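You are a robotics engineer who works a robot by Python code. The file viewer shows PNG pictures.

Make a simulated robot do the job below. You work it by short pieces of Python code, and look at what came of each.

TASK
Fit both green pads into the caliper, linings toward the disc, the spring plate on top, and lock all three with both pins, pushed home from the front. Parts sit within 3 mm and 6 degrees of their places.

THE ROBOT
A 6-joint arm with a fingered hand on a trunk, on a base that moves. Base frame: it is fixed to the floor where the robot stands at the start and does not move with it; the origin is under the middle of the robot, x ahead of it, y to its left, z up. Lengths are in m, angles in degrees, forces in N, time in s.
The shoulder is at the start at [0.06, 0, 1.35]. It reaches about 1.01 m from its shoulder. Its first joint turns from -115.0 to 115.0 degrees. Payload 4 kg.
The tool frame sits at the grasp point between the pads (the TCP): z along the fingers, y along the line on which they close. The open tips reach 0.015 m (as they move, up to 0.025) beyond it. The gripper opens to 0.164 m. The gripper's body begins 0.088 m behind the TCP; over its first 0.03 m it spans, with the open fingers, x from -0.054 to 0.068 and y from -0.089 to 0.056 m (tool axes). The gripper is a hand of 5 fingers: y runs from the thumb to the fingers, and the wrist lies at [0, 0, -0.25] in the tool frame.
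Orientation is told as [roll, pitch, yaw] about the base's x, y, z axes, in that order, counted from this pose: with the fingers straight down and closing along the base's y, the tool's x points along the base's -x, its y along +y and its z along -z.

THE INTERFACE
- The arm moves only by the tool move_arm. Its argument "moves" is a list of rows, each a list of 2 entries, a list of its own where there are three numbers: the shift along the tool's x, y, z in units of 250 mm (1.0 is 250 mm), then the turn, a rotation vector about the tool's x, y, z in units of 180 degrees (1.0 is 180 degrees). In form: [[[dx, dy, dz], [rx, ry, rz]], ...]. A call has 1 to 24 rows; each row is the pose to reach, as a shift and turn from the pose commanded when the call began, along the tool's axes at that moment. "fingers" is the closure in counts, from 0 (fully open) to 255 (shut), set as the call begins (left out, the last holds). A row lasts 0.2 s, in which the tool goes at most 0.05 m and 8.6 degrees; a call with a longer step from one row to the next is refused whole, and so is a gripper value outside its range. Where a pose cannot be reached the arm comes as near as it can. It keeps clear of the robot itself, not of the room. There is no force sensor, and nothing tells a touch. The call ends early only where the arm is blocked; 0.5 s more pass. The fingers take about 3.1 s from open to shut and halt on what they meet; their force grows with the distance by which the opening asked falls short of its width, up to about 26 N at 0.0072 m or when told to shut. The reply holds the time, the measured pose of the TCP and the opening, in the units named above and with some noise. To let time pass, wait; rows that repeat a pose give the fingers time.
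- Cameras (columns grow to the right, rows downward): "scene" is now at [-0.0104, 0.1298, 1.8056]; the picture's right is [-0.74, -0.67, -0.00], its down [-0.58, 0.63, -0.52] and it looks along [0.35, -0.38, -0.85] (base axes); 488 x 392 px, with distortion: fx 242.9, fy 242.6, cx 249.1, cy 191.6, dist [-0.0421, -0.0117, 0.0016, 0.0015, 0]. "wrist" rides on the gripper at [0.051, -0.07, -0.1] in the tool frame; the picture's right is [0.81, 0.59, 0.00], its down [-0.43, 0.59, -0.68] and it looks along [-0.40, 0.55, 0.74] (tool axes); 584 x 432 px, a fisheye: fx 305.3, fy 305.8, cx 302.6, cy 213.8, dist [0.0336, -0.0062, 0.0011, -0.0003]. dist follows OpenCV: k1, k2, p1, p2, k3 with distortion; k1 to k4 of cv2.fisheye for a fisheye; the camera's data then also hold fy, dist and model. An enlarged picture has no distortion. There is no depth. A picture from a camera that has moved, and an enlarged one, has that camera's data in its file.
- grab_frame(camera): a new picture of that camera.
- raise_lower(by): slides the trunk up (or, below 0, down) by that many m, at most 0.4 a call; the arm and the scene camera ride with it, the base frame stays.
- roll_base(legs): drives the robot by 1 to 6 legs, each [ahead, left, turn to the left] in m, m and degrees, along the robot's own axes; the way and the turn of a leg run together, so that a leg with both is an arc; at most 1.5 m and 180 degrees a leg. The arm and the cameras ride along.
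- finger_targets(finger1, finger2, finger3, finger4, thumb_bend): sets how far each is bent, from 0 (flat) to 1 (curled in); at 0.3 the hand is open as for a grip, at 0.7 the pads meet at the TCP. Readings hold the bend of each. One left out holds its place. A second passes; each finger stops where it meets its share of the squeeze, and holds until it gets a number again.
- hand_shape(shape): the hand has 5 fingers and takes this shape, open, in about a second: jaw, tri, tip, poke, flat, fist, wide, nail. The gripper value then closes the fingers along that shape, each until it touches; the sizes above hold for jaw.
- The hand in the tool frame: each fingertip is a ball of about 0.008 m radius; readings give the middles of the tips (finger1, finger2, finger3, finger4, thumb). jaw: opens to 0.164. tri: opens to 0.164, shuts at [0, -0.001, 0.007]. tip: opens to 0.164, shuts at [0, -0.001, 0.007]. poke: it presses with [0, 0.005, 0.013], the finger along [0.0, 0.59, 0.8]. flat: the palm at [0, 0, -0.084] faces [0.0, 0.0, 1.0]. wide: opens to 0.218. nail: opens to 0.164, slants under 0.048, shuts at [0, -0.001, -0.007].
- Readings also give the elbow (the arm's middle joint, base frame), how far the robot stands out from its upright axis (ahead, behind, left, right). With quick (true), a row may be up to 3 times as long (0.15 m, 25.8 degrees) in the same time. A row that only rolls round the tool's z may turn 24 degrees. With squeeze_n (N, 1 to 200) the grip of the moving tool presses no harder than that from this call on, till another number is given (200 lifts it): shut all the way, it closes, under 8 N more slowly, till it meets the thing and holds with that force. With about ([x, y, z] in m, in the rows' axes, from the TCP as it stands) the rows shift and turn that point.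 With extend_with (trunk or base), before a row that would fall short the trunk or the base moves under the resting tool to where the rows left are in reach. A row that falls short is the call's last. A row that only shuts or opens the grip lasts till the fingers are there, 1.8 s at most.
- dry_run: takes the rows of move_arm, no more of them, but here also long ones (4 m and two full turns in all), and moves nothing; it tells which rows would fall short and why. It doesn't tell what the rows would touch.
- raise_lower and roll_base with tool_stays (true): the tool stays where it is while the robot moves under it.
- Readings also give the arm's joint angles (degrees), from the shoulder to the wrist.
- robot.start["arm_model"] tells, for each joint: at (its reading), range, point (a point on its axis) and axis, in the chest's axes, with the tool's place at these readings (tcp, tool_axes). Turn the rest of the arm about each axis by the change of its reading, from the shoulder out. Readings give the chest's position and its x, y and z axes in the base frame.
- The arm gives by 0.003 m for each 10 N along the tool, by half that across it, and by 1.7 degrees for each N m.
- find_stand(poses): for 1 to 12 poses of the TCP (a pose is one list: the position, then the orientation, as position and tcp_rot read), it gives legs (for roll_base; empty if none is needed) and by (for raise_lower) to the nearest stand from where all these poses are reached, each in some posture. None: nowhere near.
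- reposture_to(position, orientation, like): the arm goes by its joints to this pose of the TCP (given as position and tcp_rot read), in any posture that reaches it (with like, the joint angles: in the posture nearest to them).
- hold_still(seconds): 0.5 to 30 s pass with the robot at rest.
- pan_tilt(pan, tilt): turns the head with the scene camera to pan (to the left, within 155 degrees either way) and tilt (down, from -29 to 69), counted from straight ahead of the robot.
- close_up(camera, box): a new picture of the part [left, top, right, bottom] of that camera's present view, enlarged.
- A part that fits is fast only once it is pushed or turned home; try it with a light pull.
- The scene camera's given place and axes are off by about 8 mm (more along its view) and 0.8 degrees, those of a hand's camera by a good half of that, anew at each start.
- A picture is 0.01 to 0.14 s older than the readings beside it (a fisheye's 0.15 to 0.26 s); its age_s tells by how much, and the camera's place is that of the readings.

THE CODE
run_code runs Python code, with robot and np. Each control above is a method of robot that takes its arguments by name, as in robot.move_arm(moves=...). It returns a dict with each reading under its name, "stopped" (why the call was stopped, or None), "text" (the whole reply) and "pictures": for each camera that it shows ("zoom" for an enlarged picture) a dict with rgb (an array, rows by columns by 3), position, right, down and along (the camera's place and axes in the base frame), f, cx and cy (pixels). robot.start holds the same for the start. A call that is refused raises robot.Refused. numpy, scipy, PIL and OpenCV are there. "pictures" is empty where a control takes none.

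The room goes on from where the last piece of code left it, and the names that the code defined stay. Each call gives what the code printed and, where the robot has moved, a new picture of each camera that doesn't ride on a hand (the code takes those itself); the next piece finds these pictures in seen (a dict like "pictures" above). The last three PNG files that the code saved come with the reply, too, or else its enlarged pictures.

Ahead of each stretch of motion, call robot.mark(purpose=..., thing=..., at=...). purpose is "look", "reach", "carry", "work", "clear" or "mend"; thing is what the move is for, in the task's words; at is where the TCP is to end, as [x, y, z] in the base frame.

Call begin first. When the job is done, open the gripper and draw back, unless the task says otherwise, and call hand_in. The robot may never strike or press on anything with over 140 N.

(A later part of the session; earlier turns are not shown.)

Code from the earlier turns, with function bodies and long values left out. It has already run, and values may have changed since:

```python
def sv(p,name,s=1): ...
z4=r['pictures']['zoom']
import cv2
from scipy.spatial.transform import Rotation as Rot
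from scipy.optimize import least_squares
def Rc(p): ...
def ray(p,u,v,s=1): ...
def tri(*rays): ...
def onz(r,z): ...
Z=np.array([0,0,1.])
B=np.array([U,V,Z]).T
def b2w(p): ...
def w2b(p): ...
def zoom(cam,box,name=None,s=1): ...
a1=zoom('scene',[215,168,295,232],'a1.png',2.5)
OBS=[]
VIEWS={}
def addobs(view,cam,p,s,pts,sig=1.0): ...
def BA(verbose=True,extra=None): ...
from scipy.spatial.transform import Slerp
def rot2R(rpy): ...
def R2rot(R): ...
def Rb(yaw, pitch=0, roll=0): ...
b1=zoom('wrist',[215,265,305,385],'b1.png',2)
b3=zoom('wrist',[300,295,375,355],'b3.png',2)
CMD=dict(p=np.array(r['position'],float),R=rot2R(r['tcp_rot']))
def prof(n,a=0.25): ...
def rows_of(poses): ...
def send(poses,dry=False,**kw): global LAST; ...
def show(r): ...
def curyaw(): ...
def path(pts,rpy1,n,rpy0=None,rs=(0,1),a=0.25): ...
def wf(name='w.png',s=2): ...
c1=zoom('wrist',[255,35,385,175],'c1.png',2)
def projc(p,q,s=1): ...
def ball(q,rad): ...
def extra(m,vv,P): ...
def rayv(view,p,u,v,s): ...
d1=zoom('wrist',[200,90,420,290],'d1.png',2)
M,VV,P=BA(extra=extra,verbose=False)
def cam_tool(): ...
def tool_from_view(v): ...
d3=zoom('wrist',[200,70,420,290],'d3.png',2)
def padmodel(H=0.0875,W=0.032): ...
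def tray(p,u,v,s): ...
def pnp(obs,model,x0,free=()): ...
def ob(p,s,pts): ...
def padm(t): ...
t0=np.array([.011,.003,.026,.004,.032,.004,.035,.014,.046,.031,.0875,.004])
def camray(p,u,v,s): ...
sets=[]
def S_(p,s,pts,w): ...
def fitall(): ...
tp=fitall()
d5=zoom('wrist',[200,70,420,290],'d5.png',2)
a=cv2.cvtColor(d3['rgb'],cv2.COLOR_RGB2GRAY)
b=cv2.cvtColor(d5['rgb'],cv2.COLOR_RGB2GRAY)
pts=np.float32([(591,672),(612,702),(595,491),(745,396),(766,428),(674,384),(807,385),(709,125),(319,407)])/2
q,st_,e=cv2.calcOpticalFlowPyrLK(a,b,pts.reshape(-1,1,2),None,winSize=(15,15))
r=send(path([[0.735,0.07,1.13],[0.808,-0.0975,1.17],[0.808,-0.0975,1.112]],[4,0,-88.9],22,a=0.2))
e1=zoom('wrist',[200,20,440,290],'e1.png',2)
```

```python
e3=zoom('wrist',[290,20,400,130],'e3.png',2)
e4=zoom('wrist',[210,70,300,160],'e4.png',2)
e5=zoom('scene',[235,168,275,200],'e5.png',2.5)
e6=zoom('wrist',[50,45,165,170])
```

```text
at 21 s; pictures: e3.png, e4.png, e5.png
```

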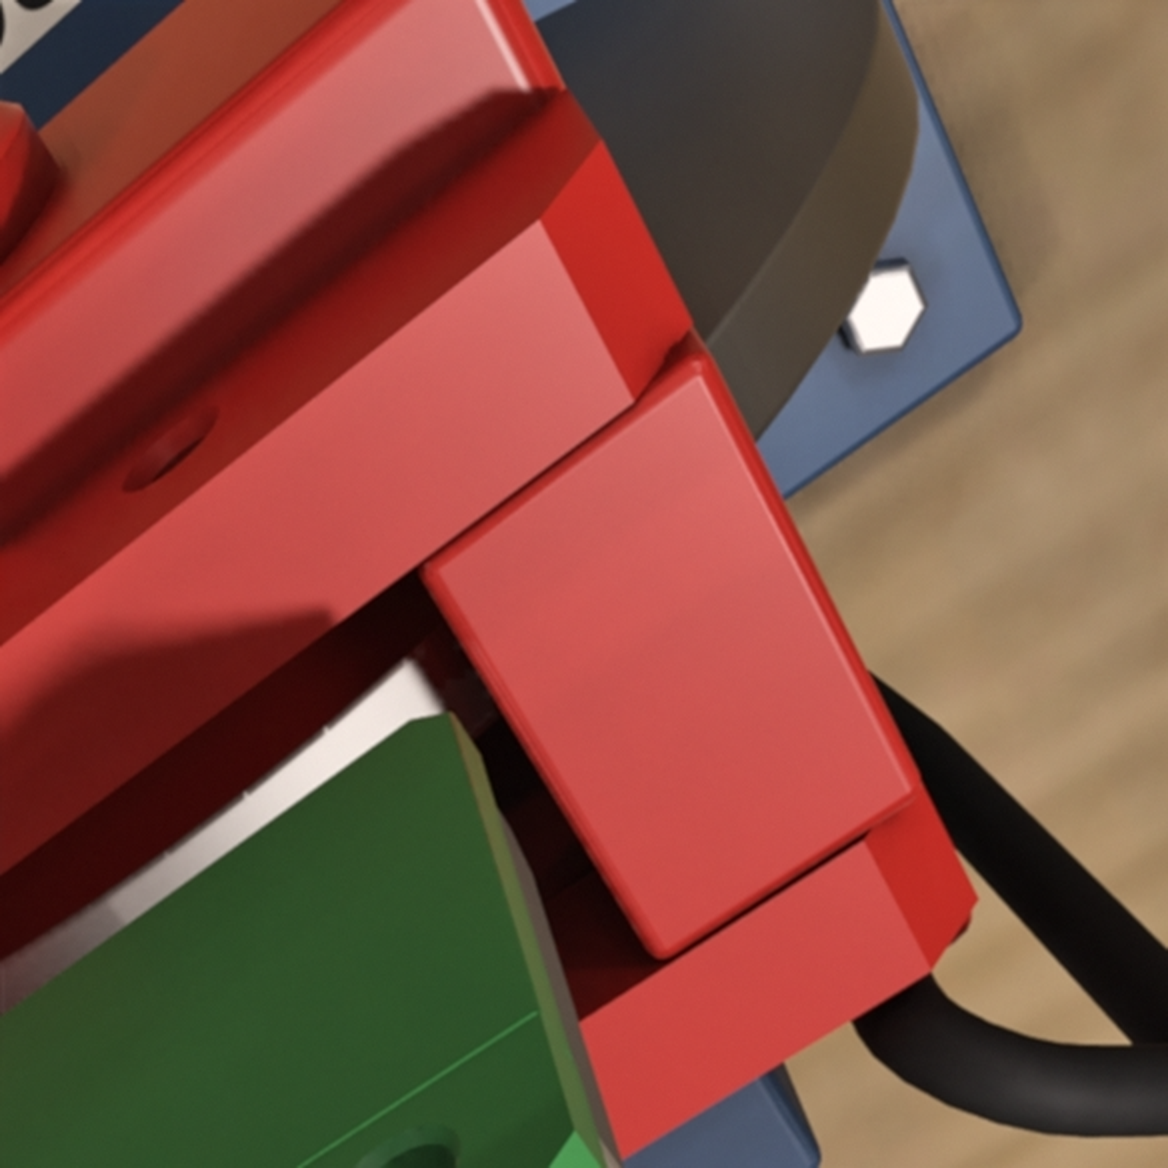

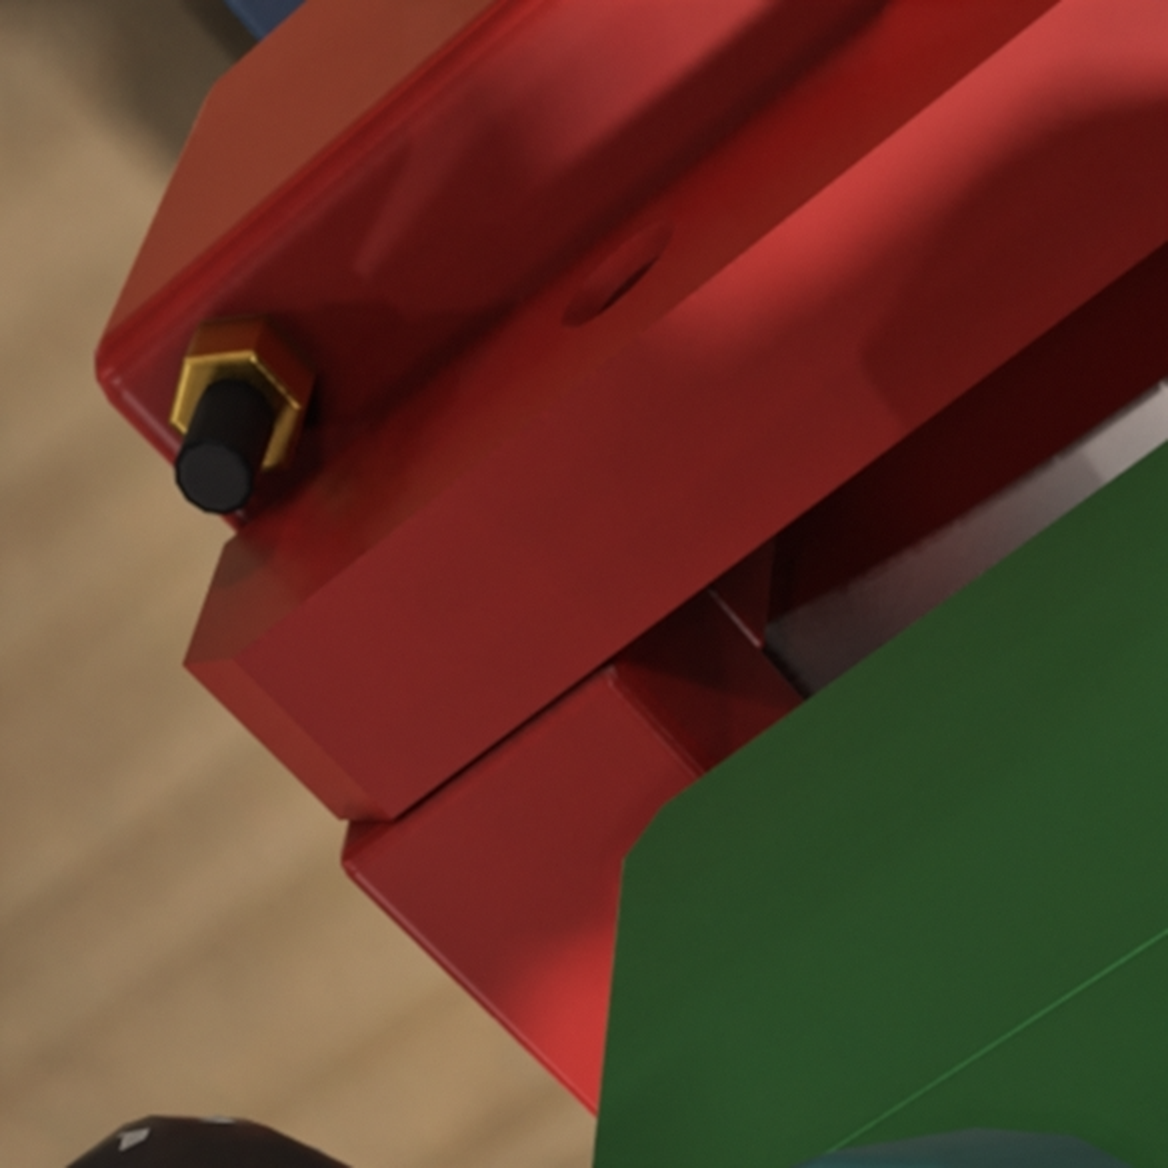

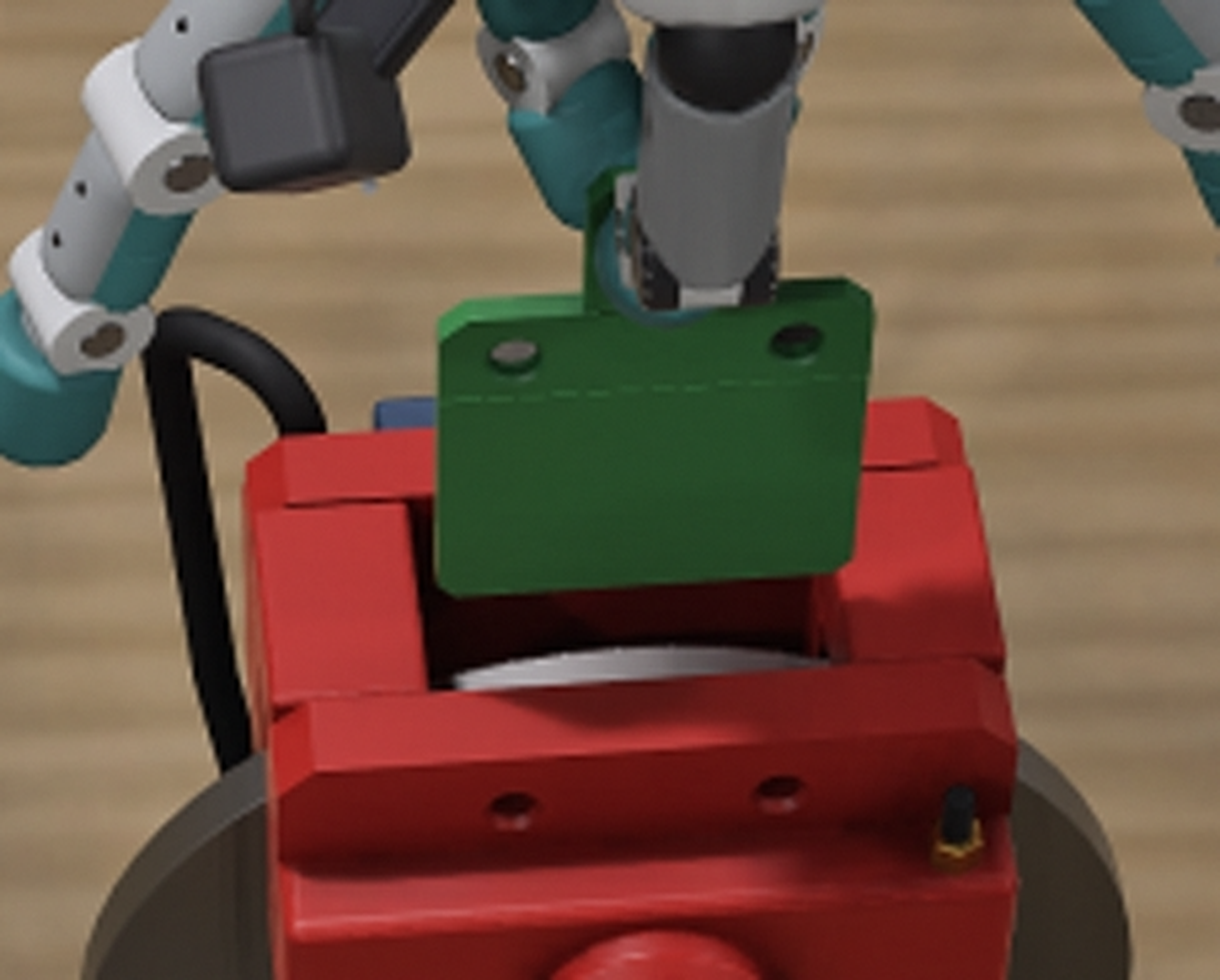

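```python
addobs('w5','wrist',e3,2,dict(fL1=(540,221),fL2=(634,401),fL0=(601,140),rL2=(865,842),rL1=(931,970),hFL=(170,450),oFL=(420,567),oBL=(657,960),A_br2=(412,720),A_br1=(451,713)),sig=1.5)
addobs('w5','wrist',e4,2,dict(fR1=(237,656),fR2=(392,818),fR0=(184,663),nip=(212,476),hFR=(617,277),oFR=(613,663),A_bl2=(667,803),A_bl1=(624,859)),sig=1.5)
addobs('w5','wrist',e1,2,dict(bFR=(207,248),A_q12=(597,566),A_q9=(655,573),A_q10=(678,539)),sig=1)
addobs('s5','scene',e5,2.5,dict(fL1=(318,772),fL2=(311,700),fR1=(985,730),fR2=(972,660),fL0=(279,797),fR0=(1016,746),rL2=(286,505),rL1=(281,437),rR1=(925,398),rR2=(938,463),nip=(959,795),hFL=(514,810),hFR=(780,792),oFL=(428,691),oBL=(408,501),A_br2=(453,597),A_br1=(436,581),A_bl2=(838,573),A_bl1=(853,557),A_q12=(515,357),A_q9=(467,317),A_q10=(438,337)),sig=.7)
addobs('s1','scene',a1,2.5,dict(fL1=(435,401),fL2=(432,361),fR1=(811,377),fR2=(804,337),rL2=(420,251),rL1=(416,213),rR1=(779,192),rR2=(786,229),nip=(797,414)))
addobs('s0','scene',z4,2,dict(fL1=(305,457),fL2=(283,421),fR1=(715,302),fR2=(690,268),rL2=(219,312),rL1=(199,276),rR1=(593,133),rR2=(617,166),nip=(710,350)))
addobs('w1','wrist',b1,2,dict(fR1=(556,851),fL1=(783,952),rL1=(622,997),nip=(585,820)))
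for v in VIEWS: VIEWS[v]['sig']=(.001,.12)
import time;t_=time.time()
M,VV,P=BA(extra=extra)
print(time.time()-t_)
p_,R_=tool_from_view('w5'); print(w2b(p_),R2rot(B.T@R_),w2b(CMD['p']))
sv(e6,'e6.png',2)
```

```text
cost 42.22923214190652 648
scene [ 0.6126 -1.4362  7.7461] [ 0.6886  0.0706 -0.8511] sd [3.2492 2.9327 2.4072] [0.1636 0.1794 0.1493]
wrist [ 0.282   0.5157 -1.6039] [ 0.1936 -0.0381 -0.2465] sd [0.5114 0.4633 1.1536] [0.1124 0.1305 0.1599]
A_bl1 [ 0.8041 -0.1295  1.0275] [0.9 1.  1.7]
A_bl2 [ 0.8048 -0.1272  1.0224] [0.9 1.1 1.9]
A_br1 [ 0.8016 -0.065   1.0301] [1.  0.9 1.9]
A_br2 [ 0.8024 -0.068   1.0252] [1.  0.9 1.9]
A_q10 [ 0.8027 -0.0651  1.0852] [1.5 1.1 2.5]
A_q12 [ 0.8037 -0.0765  1.0788] [1.3 1.1 2.2]
A_q9 [ 0.8031 -0.0691  1.0888] [1.5 1.1 2.5]
bFL [ 0.7812 -0.01    0.7915] [1.3 1.  1.8]
bFR [ 0.7848 -0.1866  0.7927] [1.1 0.9 1.7]
fL0 [ 0.7864 -0.0397  0.9976] [0.9 0.8 1.7]
fL1 [ 0.7867 -0.0456  1.0031] [0.8 0.8 1.4]
fL2 [ 0.8011 -0.0454  1.0025] [0.9 0.8 1.7]
fR0 [ 0.7878 -0.1555  0.9997] [0.8 0.9 1.6]
fR1 [ 0.7881 -0.1502  1.0041] [0.8 0.8 1.3]
fR2 [ 0.8023 -0.1503  1.0038] [0.8 0.9 1.5]
hBL [ 0.8413 -0.0753  0.9912] [1.1 0.9 1.5]
hBR [ 0.8419 -0.1174  0.9914] [3.8 2.4 4.6]
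hFL [ 0.7868 -0.0768  0.991 ] [0.8 0.8 1.4]
hFR [ 0.7876 -0.119   0.9913] [0.8 0.8 1.4]
hdL [ 0.6631 -0.3234  0.7999] [1.2 0.9 1.6]
hdR [ 0.6635 -0.3796  0.8006] [1.3 1.  1.6]
kBL [ 0.7052 -0.5203  0.8114] [1.7 1.  2.1]
kBR [ 0.7095 -0.5373  0.8115] [1.8 1.1 2.1]
kFL [ 0.6913 -0.5245  0.8099] [1.7 1.  2.1]
kFR [ 0.6948 -0.5411  0.8115] [1.7 1.1 2.1]
nip [ 0.7808 -0.1462  0.9968] [0.8 0.8 1.3]
oBL [ 0.8399 -0.0634  1.0044] [0.9 0.9 1.5]
oBR [ 0.8401 -0.1302  1.0053] [1.1 0.9 1.5]
oFL [ 0.8015 -0.0642  1.0034] [0.8 0.8 1.4]
oFR [ 0.8022 -0.1309  1.0048] [0.8 0.8 1.4]
pLl [0.7162 0.2408 0.8365] [1.2 1.2 1.7]
pLr [0.7173 0.1985 0.8364] [1.2 1.1 1.6]
pRl [0.7186 0.1443 0.8366] [1.1 1.  1.5]
pRr [0.7196 0.1021 0.8367] [1.1 1.  1.5]
q1 [0.7226 0.1314 0.8698] [1.  1.4 2.2]
q10 [0.7234 0.0904 0.8384] [1.5 1.1 3.6]
q11 [0.719  0.0948 0.8432] [1.5 1.2 3.2]
q12 [0.7233 0.102  0.8337] [1.4 1.3 3.7]
q13 [0.709  0.0916 0.8241] [1.8 1.2 3.9]
q2 [0.7229 0.1153 0.8702] [1.1 1.2 2.2]
q3 [0.7189 0.1155 0.8704] [1.1 1.3 2.2]
q4 [0.7189 0.1313 0.8709] [1.  1.4 2.1]
q5 [0.7223 0.1348 0.8667] [1.  1.5 2.2]
q6 [0.7221 0.1128 0.8655] [1.1 1.2 2.3]
q7 [0.7229 0.1122 0.8438] [1.2 1.4 3.1]
q8 [0.7234 0.134  0.8448] [1.1 1.6 2.8]
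q9 [0.7238 0.0946 0.8445] [1.4 1.2 3.3]
rL1 [ 0.8554 -0.0442  1.0034] [1.  0.9 1.6]
rL2 [ 0.8427 -0.0444  1.0014] [1.3 0.9 2. ]
rR1 [ 0.8565 -0.1488  1.0043] [3.1 2.  3.9]
rR2 [ 0.8419 -0.1492  1.005 ] [3.  1.9 3.8]
rk1 [0.6944 0.0749 0.7783] [2.9 1.3 6.6]
sBL [ 0.7267 -0.5091  0.7814] [1.8 1.1 2.2]
sBR [ 0.7342 -0.5358  0.7811] [1.9 1.1 2.3]
sFL [ 0.6661 -0.5259  0.7815] [1.7 1.1 2.1]
sFR [ 0.6739 -0.5526  0.7812] [1.8 1.1 2.2]
tL [0.7186 0.2191 0.8707] [1.2 1.1 1.6]
tR [0.7211 0.1231 0.8705] [0.8 0.9 1.3]
tipL [ 0.7471 -0.3219  0.8007] [1.3 0.9 1.7]
tipR [ 0.7484 -0.3782  0.8004] [1.4 0.9 1.8]
res w1 oFL 2.7
res s5 A_bl2 2.6
17.082878589630127
[ 0.8091 -0.0979  1.1113] [  4.0559  -0.186  -88.8819] [ 0.808  -0.0975  1.112 ]
at 21 s; pictures: e6.png
```

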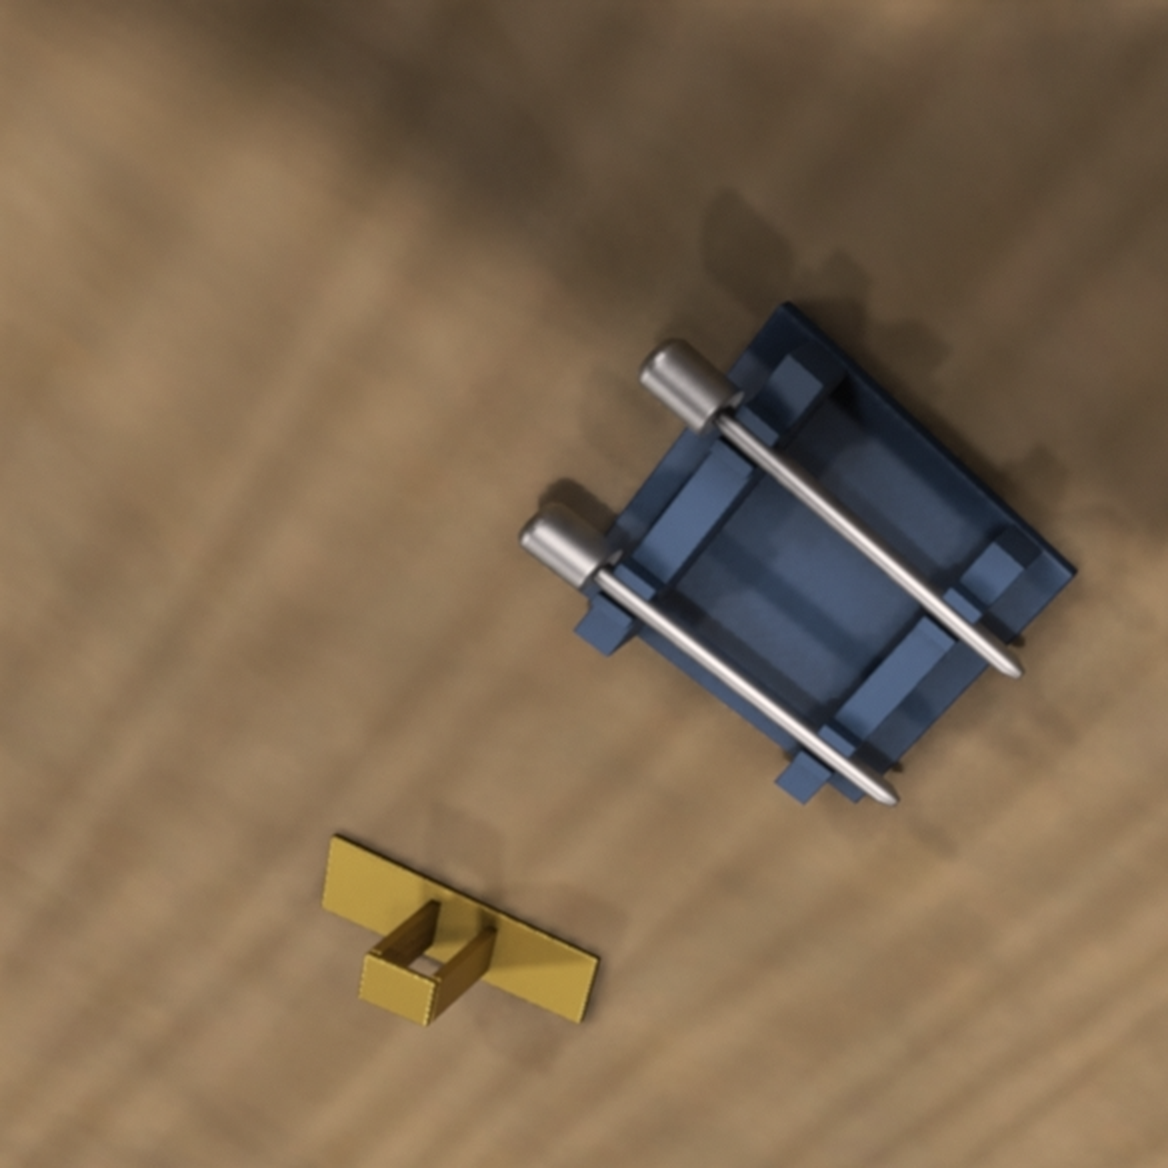

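```python
cy_=np.radians(1.1); CU=b2w([np.cos(cy_),np.sin(cy_),0]); CV=b2w([-np.sin(cy_),np.cos(cy_),0]); CB=np.array([CU,CV,Z]).T
C0=b2w([0.8017,-0.0978,1.0038])  # middle of the front wall's inner top edge
def w2c(p): return CB.T@(np.array(p)-C0)
def c2w(p): return C0+CB@np.array(p,float)
fr=[rayv('w5',e3,*a,2) for a in [(706,340),(780,245),(840,140),(873,50),(411,657),(325,728),(244,793),(163,855)]]+[rayv('w5',e4,*a,2) for a in [(1160,382),(1055,458),(900,550)]]+[rayv('w1',b1,*a,2) for a in [(448,510),(600,310),(806,640),(740,400)]]+[rayv('s1',a1,*a,2.5) for a in [(600,703),(400,650),(800,640)]]
re=[rayv('w5',e3,*a,2) for a in [(757,440),(830,340),(890,235)]]+[rayv('s5',e5,*a,2.5) for a in [(640,646),(520,662),(760,652)]]+[rayv('w1',b1,*a,2) for a in [(427,520),(440,640)]]+[rayv('s1',a1,*a,2.5) for a in [(610,330),(350,425)]]
def res(x):
    out=[]
    for L,uu in ((fr,x[0]),(re,x[1])):
        for o,d in L:
            o=w2c(o);d=CB.T@d;q=o+d*(uu-o[0])/d[0]
            rr=np.array([0,q[1]-x[2],q[2]-x[3]]);t=np.cross([1,0,0],rr/np.linalg.norm(rr));n=np.cross(t,d);n/=np.linalg.norm(n)
            out.append((np.linalg.norm(rr)-x[4])*abs(n@rr/np.linalg.norm(rr))*1e3)
    return out
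s=least_squares(res,[.015,.025,0,-.11,.09],x_scale=1e-3);print(s.x*1e3,np.round(s.fun,1))
md=padm(tp)
def fitrigid(obs,md,x0,R0_):
    def res(x):
        R=Rot.from_rotvec(x[3:]).as_matrix()@R0_;out=[]
        for n,(o,d),w in obs:
            q=x[:3]+R@md[n]-o; out.append(w*(q/np.linalg.norm(q)-d)*np.linalg.norm(q)*1e3)
        return np.concatenate(out)
    s=least_squares(res,np.r_[x0,0,0,0],x_scale=1e-3)
    print('res',np.round(np.linalg.norm(s.fun.reshape(-1,3),axis=1),2))
    return s.x[:3],Rot.from_rotvec(s.x[3:]).as_matrix()@R0_
obs=[(o[2][2:],(VV[o[0]][0],VV[o[0]][1]@o[3]),1 if o[1]=='wrist' else .5) for o in OBS if o[2].startswith('A_')]
obs+=[('hl',rayv('s5',e5,797,341,2.5),.5),('q3',rayv('w5',e1,552,811,2),1),('q7',rayv('w5',e1,538,647,2),1)]
pp,pR=fitrigid(obs,md,CMD['p'],Rb(-88.9))
print('pad top',w2c(pp)*1e3,'rot',np.degrees(CB.T@Rot.from_matrix(pR@Rb(-88.9).T).as_rotvec()))
for n in ('br2','bl2','br1','bl1','lbr','lbl','q12','hl'): print(n,w2c(pp+pR@md[n])*1e3)
for n in ('fL2','fR2','oFL','oFR','oBL','oBR','rL2','hFL','hFR','hBL'): print(n,w2c(P[n])*1e3)
```

```text
[  15.5445   25.5684    0.4162 -112.914    89.3791] [-0.2  0.2  0.3  0.6  0.1 -0.2 -0.2 -0.1 -0.3 -0.1 -0.4  0.1  0.7  0.5  3.1  0.6 -6.   0.6 -0.1  0.1  0.5 -0.2 -0.7 -0.5 -0.3 -0.5  0.1  1.7]
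res [0.11 0.33 0.19 0.39 0.29 0.4  0.17 0.14 0.27 0.68 0.21 0.28 0.26 0.33 0.28 0.43 0.18]
pad top [  4.1662  -0.296  108.6889] rot [0.5434 1.7532 0.2399]
br2 [ 1.363  29.6663 21.2922]
bl2 [  1.5985 -28.6059  20.7359]
br1 [ 1.4492 32.8784 24.5643]
bl1 [  1.7109 -31.8791  23.946 ]
lbr [14.8963 31.4896 21.8954]
lbl [ 15.1461 -30.3309  21.3052]
q12 [ 2.9984 21.0361 73.5315]
hl [  3.1681 -20.9617  73.1305]
fL2 [ 0.409  52.4342 -1.3198]
fR2 [ -0.404  -52.5415   0.0114]
oFL [ 0.4905 33.6222 -0.3665]
oFR [ -0.0953 -33.1467   0.9672]
oBL [38.8277 33.6168  0.624 ]
oBR [ 37.7391 -33.151    1.5015]
rL2 [42.0262 52.6315 -2.3874]
hFL [-14.4461  21.3214 -12.7628]
hFR [-14.4676 -20.9686 -12.5152]
hBL [ 40.0018  21.6884 -12.6366]
at 21 s; pictures: none, as the robot has not moved
```

```python
def goal_for(pp,pR,pt,Rt):
    D=Rt@pR.T; return D@(CMD['p']-pp)+pt, D@CMD['R']
def lin(p1,R1,n,a=0.3,lead=None):
    """straight rows; with lead, the sideways part and the turn are done within that share of the way"""
    sl=Slerp([0,1],Rot.from_matrix([CMD['R'],R1])); out=[]; d=p1-CMD['p']
    for s in prof(n,a):
        q=s if lead is None else min(1,s/lead)
        out.append((CMD['p']+np.array([d[0]*q,d[1]*q,d[2]*s]),sl(min(q,1)).as_matrix()))
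    return out
Rt_=Rot.from_rotvec(CV*np.radians(0.3)).as_matrix()@Rb(-88.9)
p1,R1=goal_for(pp,pR,c2w([0.0013,0.0002,0.0877-0.016]),Rt_)
print(w2b(p1-CMD['p']))
r=send(lin(p1,R1,8,lead=0.4))
print(r['fingertips'])
f1=zoom('wrist',[220,40,420,260],'f1.png',2)
f2=zoom('scene',[235,168,275,200],'f2.png',2.5)
```

```text
[-0.0029  0.0004 -0.0369]
t 23.3 stopped None pos_b [ 0.8051 -0.0988  1.0747] err mm [-0.1 -1.7 -0.4] rot err [-0.06  0.25  0.24] grip 0.0 joints [-8.9, 44.7, 0.0, 88.5, -1.7, 41.6, 9.3] chest [0.0651, -0.2239, 1.3492]
[[0.0892, -0.0287, 0.0052], [0.0046, 0.0065, 0.008], [-0.0063, 0.0066, 0.0069], [-0.0894, -0.0294, 0.0043], [-0.0001, -0.0071, 0.0064]]
at 23 s; pictures: scene, f1.png, f2.png
```

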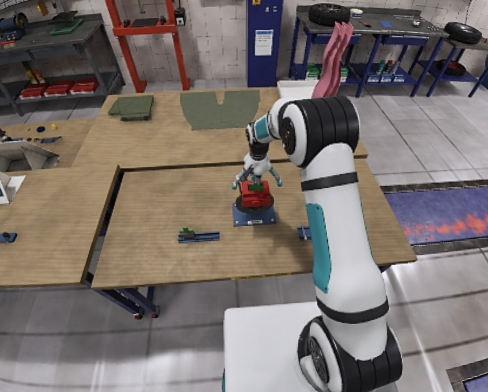

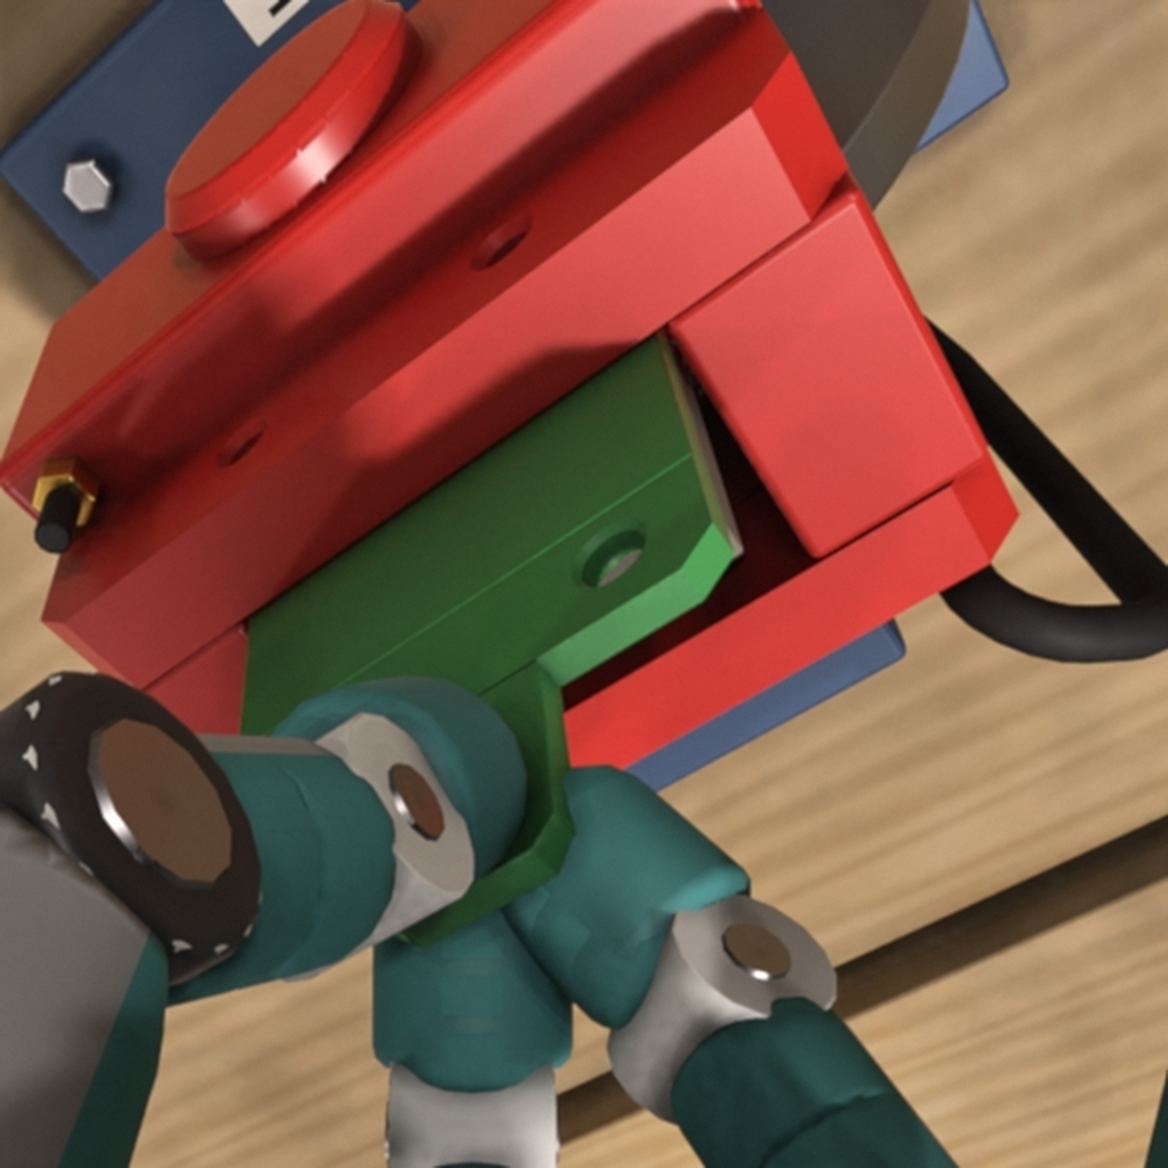

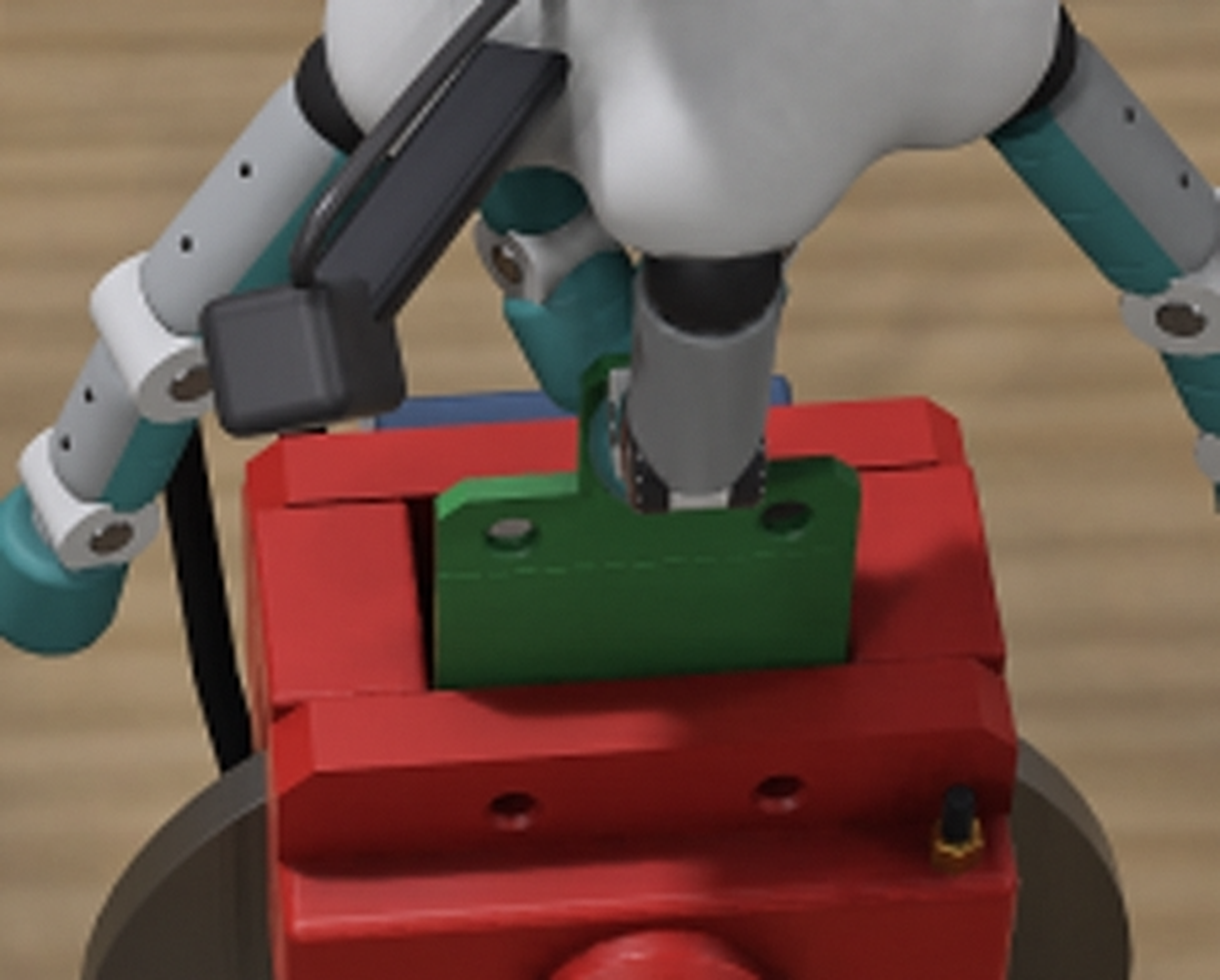

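```python
def calm(t):
    fw,a,ch,op,rw,hz,hs=t
    return {k:np.array(v) for k,v in dict(fL1=(-fw,a,0),fL2=(0,a,0),fR1=(-fw,-a,0),fR2=(0,-a,0),fL0=(-fw,a+ch,-ch),fR0=(-fw,-a-ch,-ch),rL2=(op,a,0),rR2=(op,-a,0),rL1=(op+rw,a,0),rR1=(op+rw,-a,0),rL0=(op+rw,a+ch,-ch),rR0=(op+rw,-a-ch,-ch),
        hFL=(-fw,hs,-hz),hFR=(-fw,-hs,-hz),hBL=(op,hs,-hz),hBR=(op,-hs,-hz)).items()}
tc0=np.array([.0144,.0524,.0057,.041,.014,.0126,.021])
addobs('w6','wrist',f1,2,dict(fL1=(752,108),fL2=(809,219),fL0=(791,52),rL2=(950,485),rL1=(989,564),rL0=(1019,515),hFL=(502,241),hFR=(241,446),fR0=(43,620),nip=(52,535),bFR=(86,187)))
addobs('w5','wrist',e3,2,dict(rL0=(978,900)))
addobs('s6','scene',f2,2.5,dict(fL1=(318,772),fL2=(311,700),fR1=(985,730),fR2=(972,660),fL0=(279,797),fR0=(1016,746),rL2=(287,504),rL1=(281,436),rR1=(925,398),rR2=(938,462),hFL=(514,810),hFR=(780,792)),sig=.7)
def fitcal(views):
    def campose(v):
        W=VIEWS[v];c=M[W['cam']]
        return W['o']+W['R']@c[:3],W['R']@Rot.from_rotvec(c[3:]).as_matrix()
    def res(x):
        m=calm(x[:7]);Rk=Rot.from_rotvec([0,0,x[10]]).as_matrix()@CB;c0=C0+x[7:10];out=[(x[:7]-tc0)/.003]
        for i,v in enumerate(views):
            e=x[11+6*i:17+6*i];O,R=campose(v);O=O+e[:3];R=Rot.from_rotvec(e[3:]).as_matrix()@R
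            out+=[e[:3]/.0012,e[3:]/np.radians(.15)]
            for o in OBS:
                if o[0]==v and o[2] in m:
                    q=R.T@(c0+Rk@m[o[2]]-O);out.append((q/np.linalg.norm(q)-o[3])/o[4])
        return np.concatenate(out)
    s=least_squares(res,np.r_[tc0,np.zeros(4+6*len(views))],x_scale=1e-3,loss='soft_l1',f_scale=2)
    print(s.x[:7]*1e3,w2b(s.x[7:10])*1e3,np.degrees(s.x[10]),s.cost,len(s.fun))
    return s.x
xc=fitcal(['s0','s1','w1','w5','s5','w6','s6'])
CM=calm(xc[:7]); C0=C0+xc[7:10]; CB=Rot.from_rotvec([0,0,xc[10]]).as_matrix()@CB; CU,CV=CB[:,0],CB[:,1]
CYAW=1.1+np.degrees(xc[10]); print(w2b(C0),CYAW)
def locate(cam,items,sp=.0012,sr=.15):
    """items: list of (picture, scale, {name:(u,v)}) taken from one place; gives the camera's pose fitted to the caliper"""
    p=items[0][0];c=M[cam];R0_=Rc(p)@Rot.from_rotvec(c[3:]).as_matrix();O0=np.array(p['position'])+Rc(p)@c[:3]
    L=[(n,camray(q,u,v,s),1/min(q['f'],1500)) for q,s,pts in items for n,(u,v) in pts.items()]
    def res(e):
        R=Rot.from_rotvec(e[3:]).as_matrix()@R0_;out=[]
        for n,d,sg in L:
            q=R.T@(c2w(CM[n])-O0-e[:3]);out.append((q/np.linalg.norm(q)-d)/sg)
        return np.concatenate(out+[e[:3]/sp,e[3:]/np.radians(sr)])
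    s=least_squares(res,np.zeros(6),x_scale=1e-3,loss='soft_l1',f_scale=2)
    print(cam,'shift',np.round(w2b(s.x[:3])*1e3,1),np.round(np.degrees(w2b(s.x[3:])),2),'res px',np.round(np.linalg.norm(s.fun[:-6].reshape(-1,3),axis=1),1))
    return O0+s.x[:3],Rot.from_rotvec(s.x[3:]).as_matrix()@R0_
def rays(pose,p,s,pts,w=1): return [(n,(pose[0],pose[1]@camray(p,u,v,s)),w) for n,(u,v) in pts.items()]
SC5=dict(fL1=(318,772),fL2=(311,700),fR1=(985,730),fR2=(972,660),fL0=(279,797),fR0=(1016,746),rL2=(287,504),rL1=(281,436),rR1=(925,398),rR2=(938,462),hFL=(514,810),hFR=(780,792))
cw=locate('wrist',[(f1,2,dict(fL1=(752,108),fL2=(809,219),fL0=(791,52),rL2=(950,485),rL1=(989,564),rL0=(1019,515),hFL=(502,241),hFR=(241,446),fR0=(43,620)))])
cs=locate('scene',[(f2,2.5,SC5)])
obs=rays(cw,f1,2,dict(q12=(611,555),q9=(683,568),q10=(713,526),q11=(703,601),q7=(537,661),q13=(743,552),q3=(555,876),q2=(535,846)))+rays(cs,f2,2.5,dict(q12=(511,536),hl=(785,519),q9=(466,497),q10=(437,517)),.5)
def padrep(pp,pR,Rn):
    print('pad top',w2c(pp)*1e3,'rot',np.degrees(CB.T@Rot.from_matrix(pR@Rn.T).as_rotvec()))
    for n in ('br2','bl2','lbr','lbl','q12','hl'): print(n,w2c(pp+pR@md[n])*1e3)
RN=Rb(-90+CYAW)
pp,pR=fitrigid(obs,md,CMD['p'],RN); padrep(pp,pR,RN)
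# where the pad's side edges cross the wall's top edge
for a in [(658,335),(249,623)]:
    o,d=cw[0],cw[1]@camray(f1,*a,2); print(w2c(onz((o,d),C0[2]))*1e3)
```

```text
[13.9661 52.3523  5.7759 40.6197 14.0523 12.8296 21.1588] [-0.6604  0.119   0.6838] 0.07713077437514433 22.97578186582777 271
[ 0.801  -0.0977  1.0045] 1.1771307743751445
wrist shift [-0.  -0.3 -0.2] [ 0.03 -0.04 -0.08] res px [0.7 0.4 0.6 0.5 0.8 0.7 1.2 1.1 0.7]
scene shift [0.1 0.1 0.2] [ 0.02 -0.04 -0.  ] res px [0.7 0.7 0.4 0.3 0.2 0.8 0.4 0.4 0.1 0.4 0.2 0.4]
res [0.03 0.28 0.38 0.15 0.14 0.06 0.28 0.34 0.19 0.11 0.16 0.14]
pad top [ 2.1373 -0.294  70.9185] rot [ 0.0458  0.987  -0.285 ]
br2 [  0.7715  28.9171 -16.7663]
bl2 [  0.4812 -29.3575 -16.8104]
lbr [ 14.3116  30.6233 -15.998 ]
lbl [ 14.0036 -31.1997 -16.0447]
q12 [ 1.6325 20.7355 35.5636]
hl [  1.4233 -21.264   35.5318]
[ 0.9865 32.1134  0.    ]
[  1.3478 -32.8289   0.    ]
at 23 s; pictures: none, as the robot has not moved
```

```python
p1,R1=goal_for(pp,pR,c2w([0.0014,0.0,0.0222]),Rot.from_rotvec(CV*np.radians(0.4)).as_matrix()@RN)
print(w2b(p1-CMD['p']))
r=send(lin(p1,R1,10,lead=0.6))
print(r['fingertips'])
g1=zoom('wrist',[200,70,440,290],'g1.png',2)
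g2=zoom('scene',[235,168,275,200],'g2.png',2.5)
```

```text
[-0.0007  0.0003 -0.0487]
t 25.8 stopped None pos_b [ 0.8043 -0.0976  1.0275] err mm [-0.1 -0.8  1.1] rot err [-0.11 -0.06 -0.03] grip 0.0 joints [-9.1, 49.3, 0.0, 88.4, -2.4, 36.2, 10.1] chest [0.0647, -0.2236, 1.3492]
[[0.0892, -0.0287, 0.0052], [0.0046, 0.0065, 0.008], [-0.0059, 0.0079, 0.0072], [-0.0894, -0.0294, 0.0043], [-0.0001, -0.0071, 0.0064]]
at 26 s; pictures: scene, g1.png, g2.png
```

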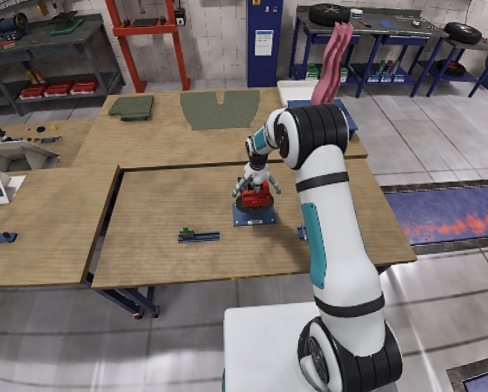

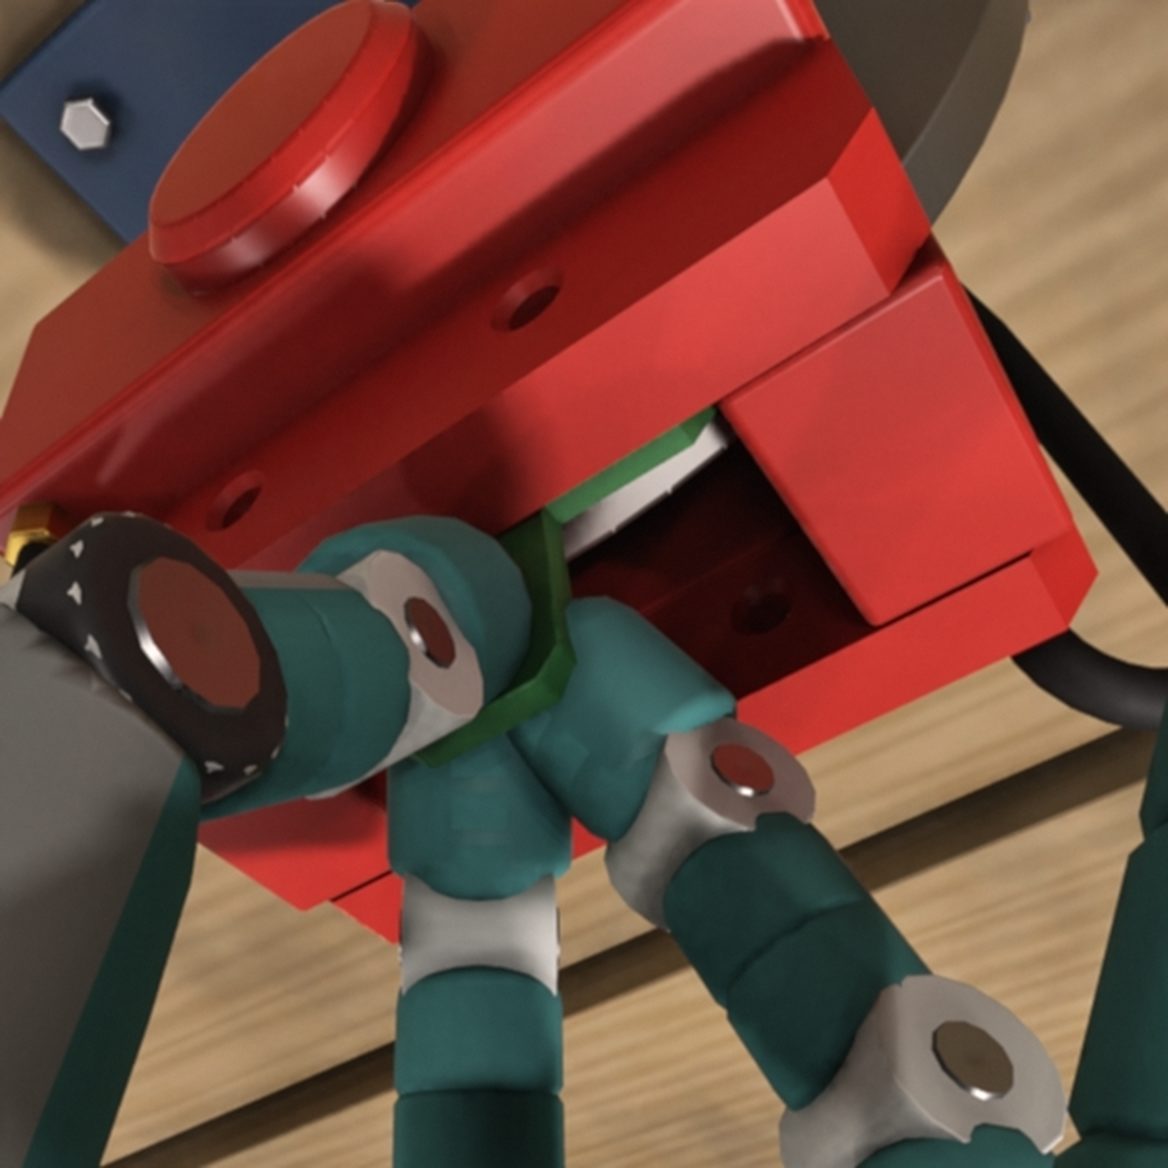

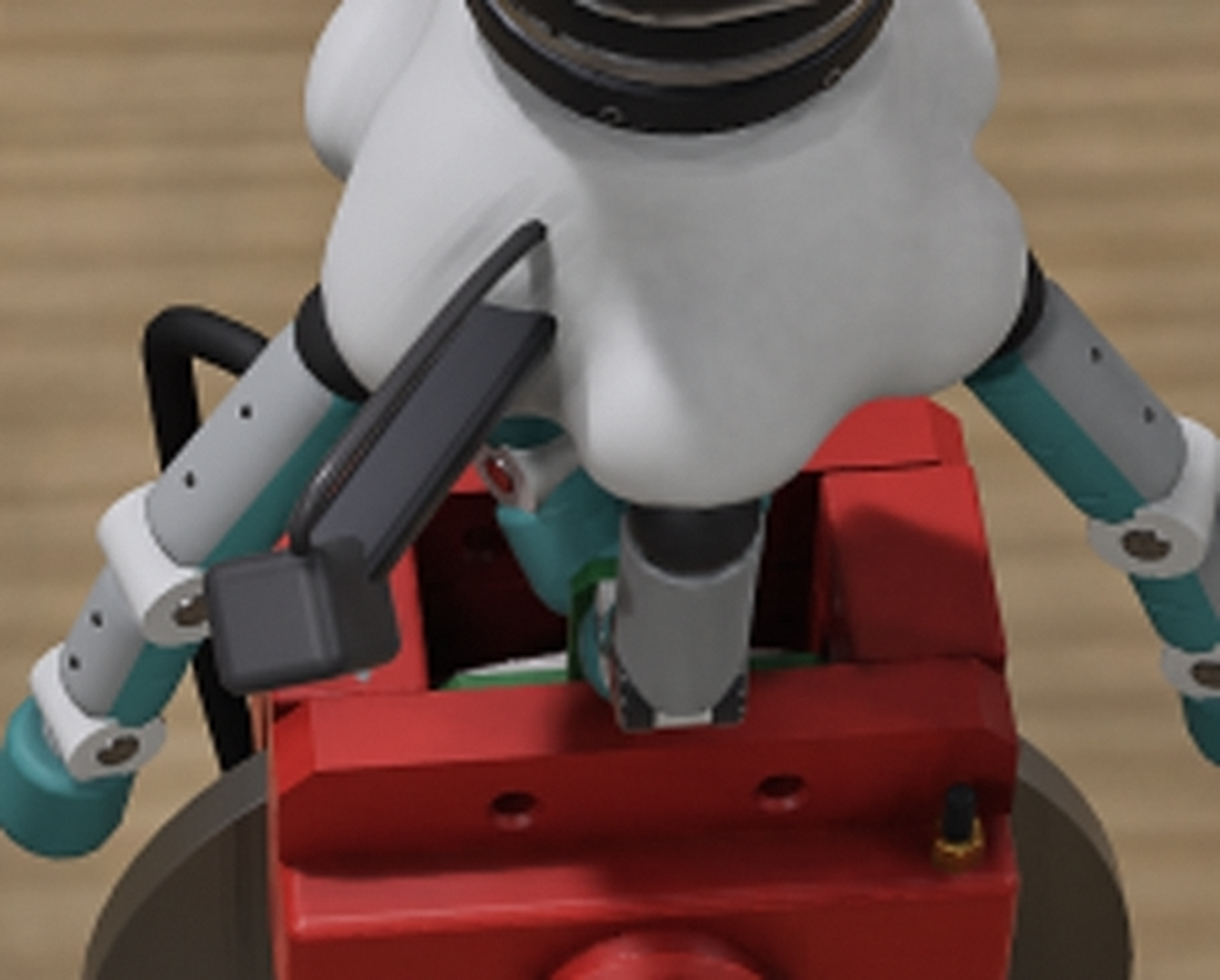

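```python
cw=locate('wrist',[(g1,2,dict(fL1=(828,176),fL2=(889,293),fL0=(873,110),rL2=(1030,549),rL1=(1068,627),rL0=(1098,573),hFL=(528,301),hFR=(235,501),hBL=(763,606)))])
cs=locate('scene',[(g2,2.5,{k:SC5[k] for k in ('fL1','fL2','fR1','fR2','fL0','fR0','rR1','rR2','hFL','hFR')})])
obs=rays(cw,g1,2,dict(q11=(694,441),q7f=(561,524),q3=(557,699),q2=(538,672),q6f=(576,658),q4=(430,767)))+rays(cs,g2,2.5,dict(q11=(457,675),q6=(572,590),ql11=(815,654)),.5)
pp,pR=fitrigid(obs,md,CMD['p'],RN); padrep(pp,pR,RN)
```

```text
wrist shift [0.1 0.3 0.2] [-0.03 -0.1  -0.01] res px [0.5 0.7 1.  2.6 0.7 0.5 0.9 0.7 1.4]
scene shift [0.  0.1 0.2] [ 0.02 -0.04 -0.  ] res px [0.6 0.6 0.4 0.2 0.1 0.9 0.1 0.4 0.3 0.5]
res [0.19 0.25 0.2  0.35 0.62 0.23 0.05 0.57 0.28]
pad top [ 0.2127  0.8803 24.2648] rot [-0.6688 -0.4073 -0.465 ]
br2 [  1.0698  28.9885 -63.7861]
bl2 [  0.5945 -29.281  -63.1075]
lbr [ 14.5927  30.6651 -62.7102]
lbl [ 14.0884 -31.1524 -61.9903]
q12 [  0.6338  21.4642 -11.3524]
hl [  0.2912 -20.5316 -10.8634]
at 26 s; pictures: none, as the robot has not moved
```

```python
robot.mark(purpose='clear',thing='front green pad',at=[float(x) for x in CMD['p']+[0,0,0.04]])
r=send([(CMD['p'],CMD['R'])],fingers=205)
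r=send(path([w2b(CMD['p'])+[0,0,0.04]],[3,0,-88.9],4))
print(r['fingertips'])
h1=zoom('wrist',[220,40,420,260],'h1.png',2)
h2=zoom('scene',[235,168,275,200],'h2.png',2.5)
```

```text
t 27.4 stopped None pos_b [ 0.8047 -0.0974  1.0268] err mm [ 0.3 -0.7  0.4] rot err [-0.22  0.04 -0.03] grip 0.0306 joints [-9.1, 49.4, 0.0, 88.5, -2.5, 36.2, 10.2] chest [0.0651, -0.2239, 1.3492]
t 28.5 stopped None pos_b [ 0.8046 -0.0972  1.0654] err mm [ 0.2 -0.4 -1. ] rot err [ 0. -0.  0.] grip 0.0307 joints [-8.7, 46.8, 0.0, 86.1, -0.7, 44.2, 8.4] chest [0.065, -0.2239, 1.3492]
[[0.1106, -0.0362, -0.0095], [0.0138, 0.0188, 0.0074], [-0.0137, 0.0181, 0.0065], [-0.1111, -0.0363, -0.0092], [0.0005, -0.024, 0.0073]]
at 29 s; pictures: scene, h1.png, h2.png
```

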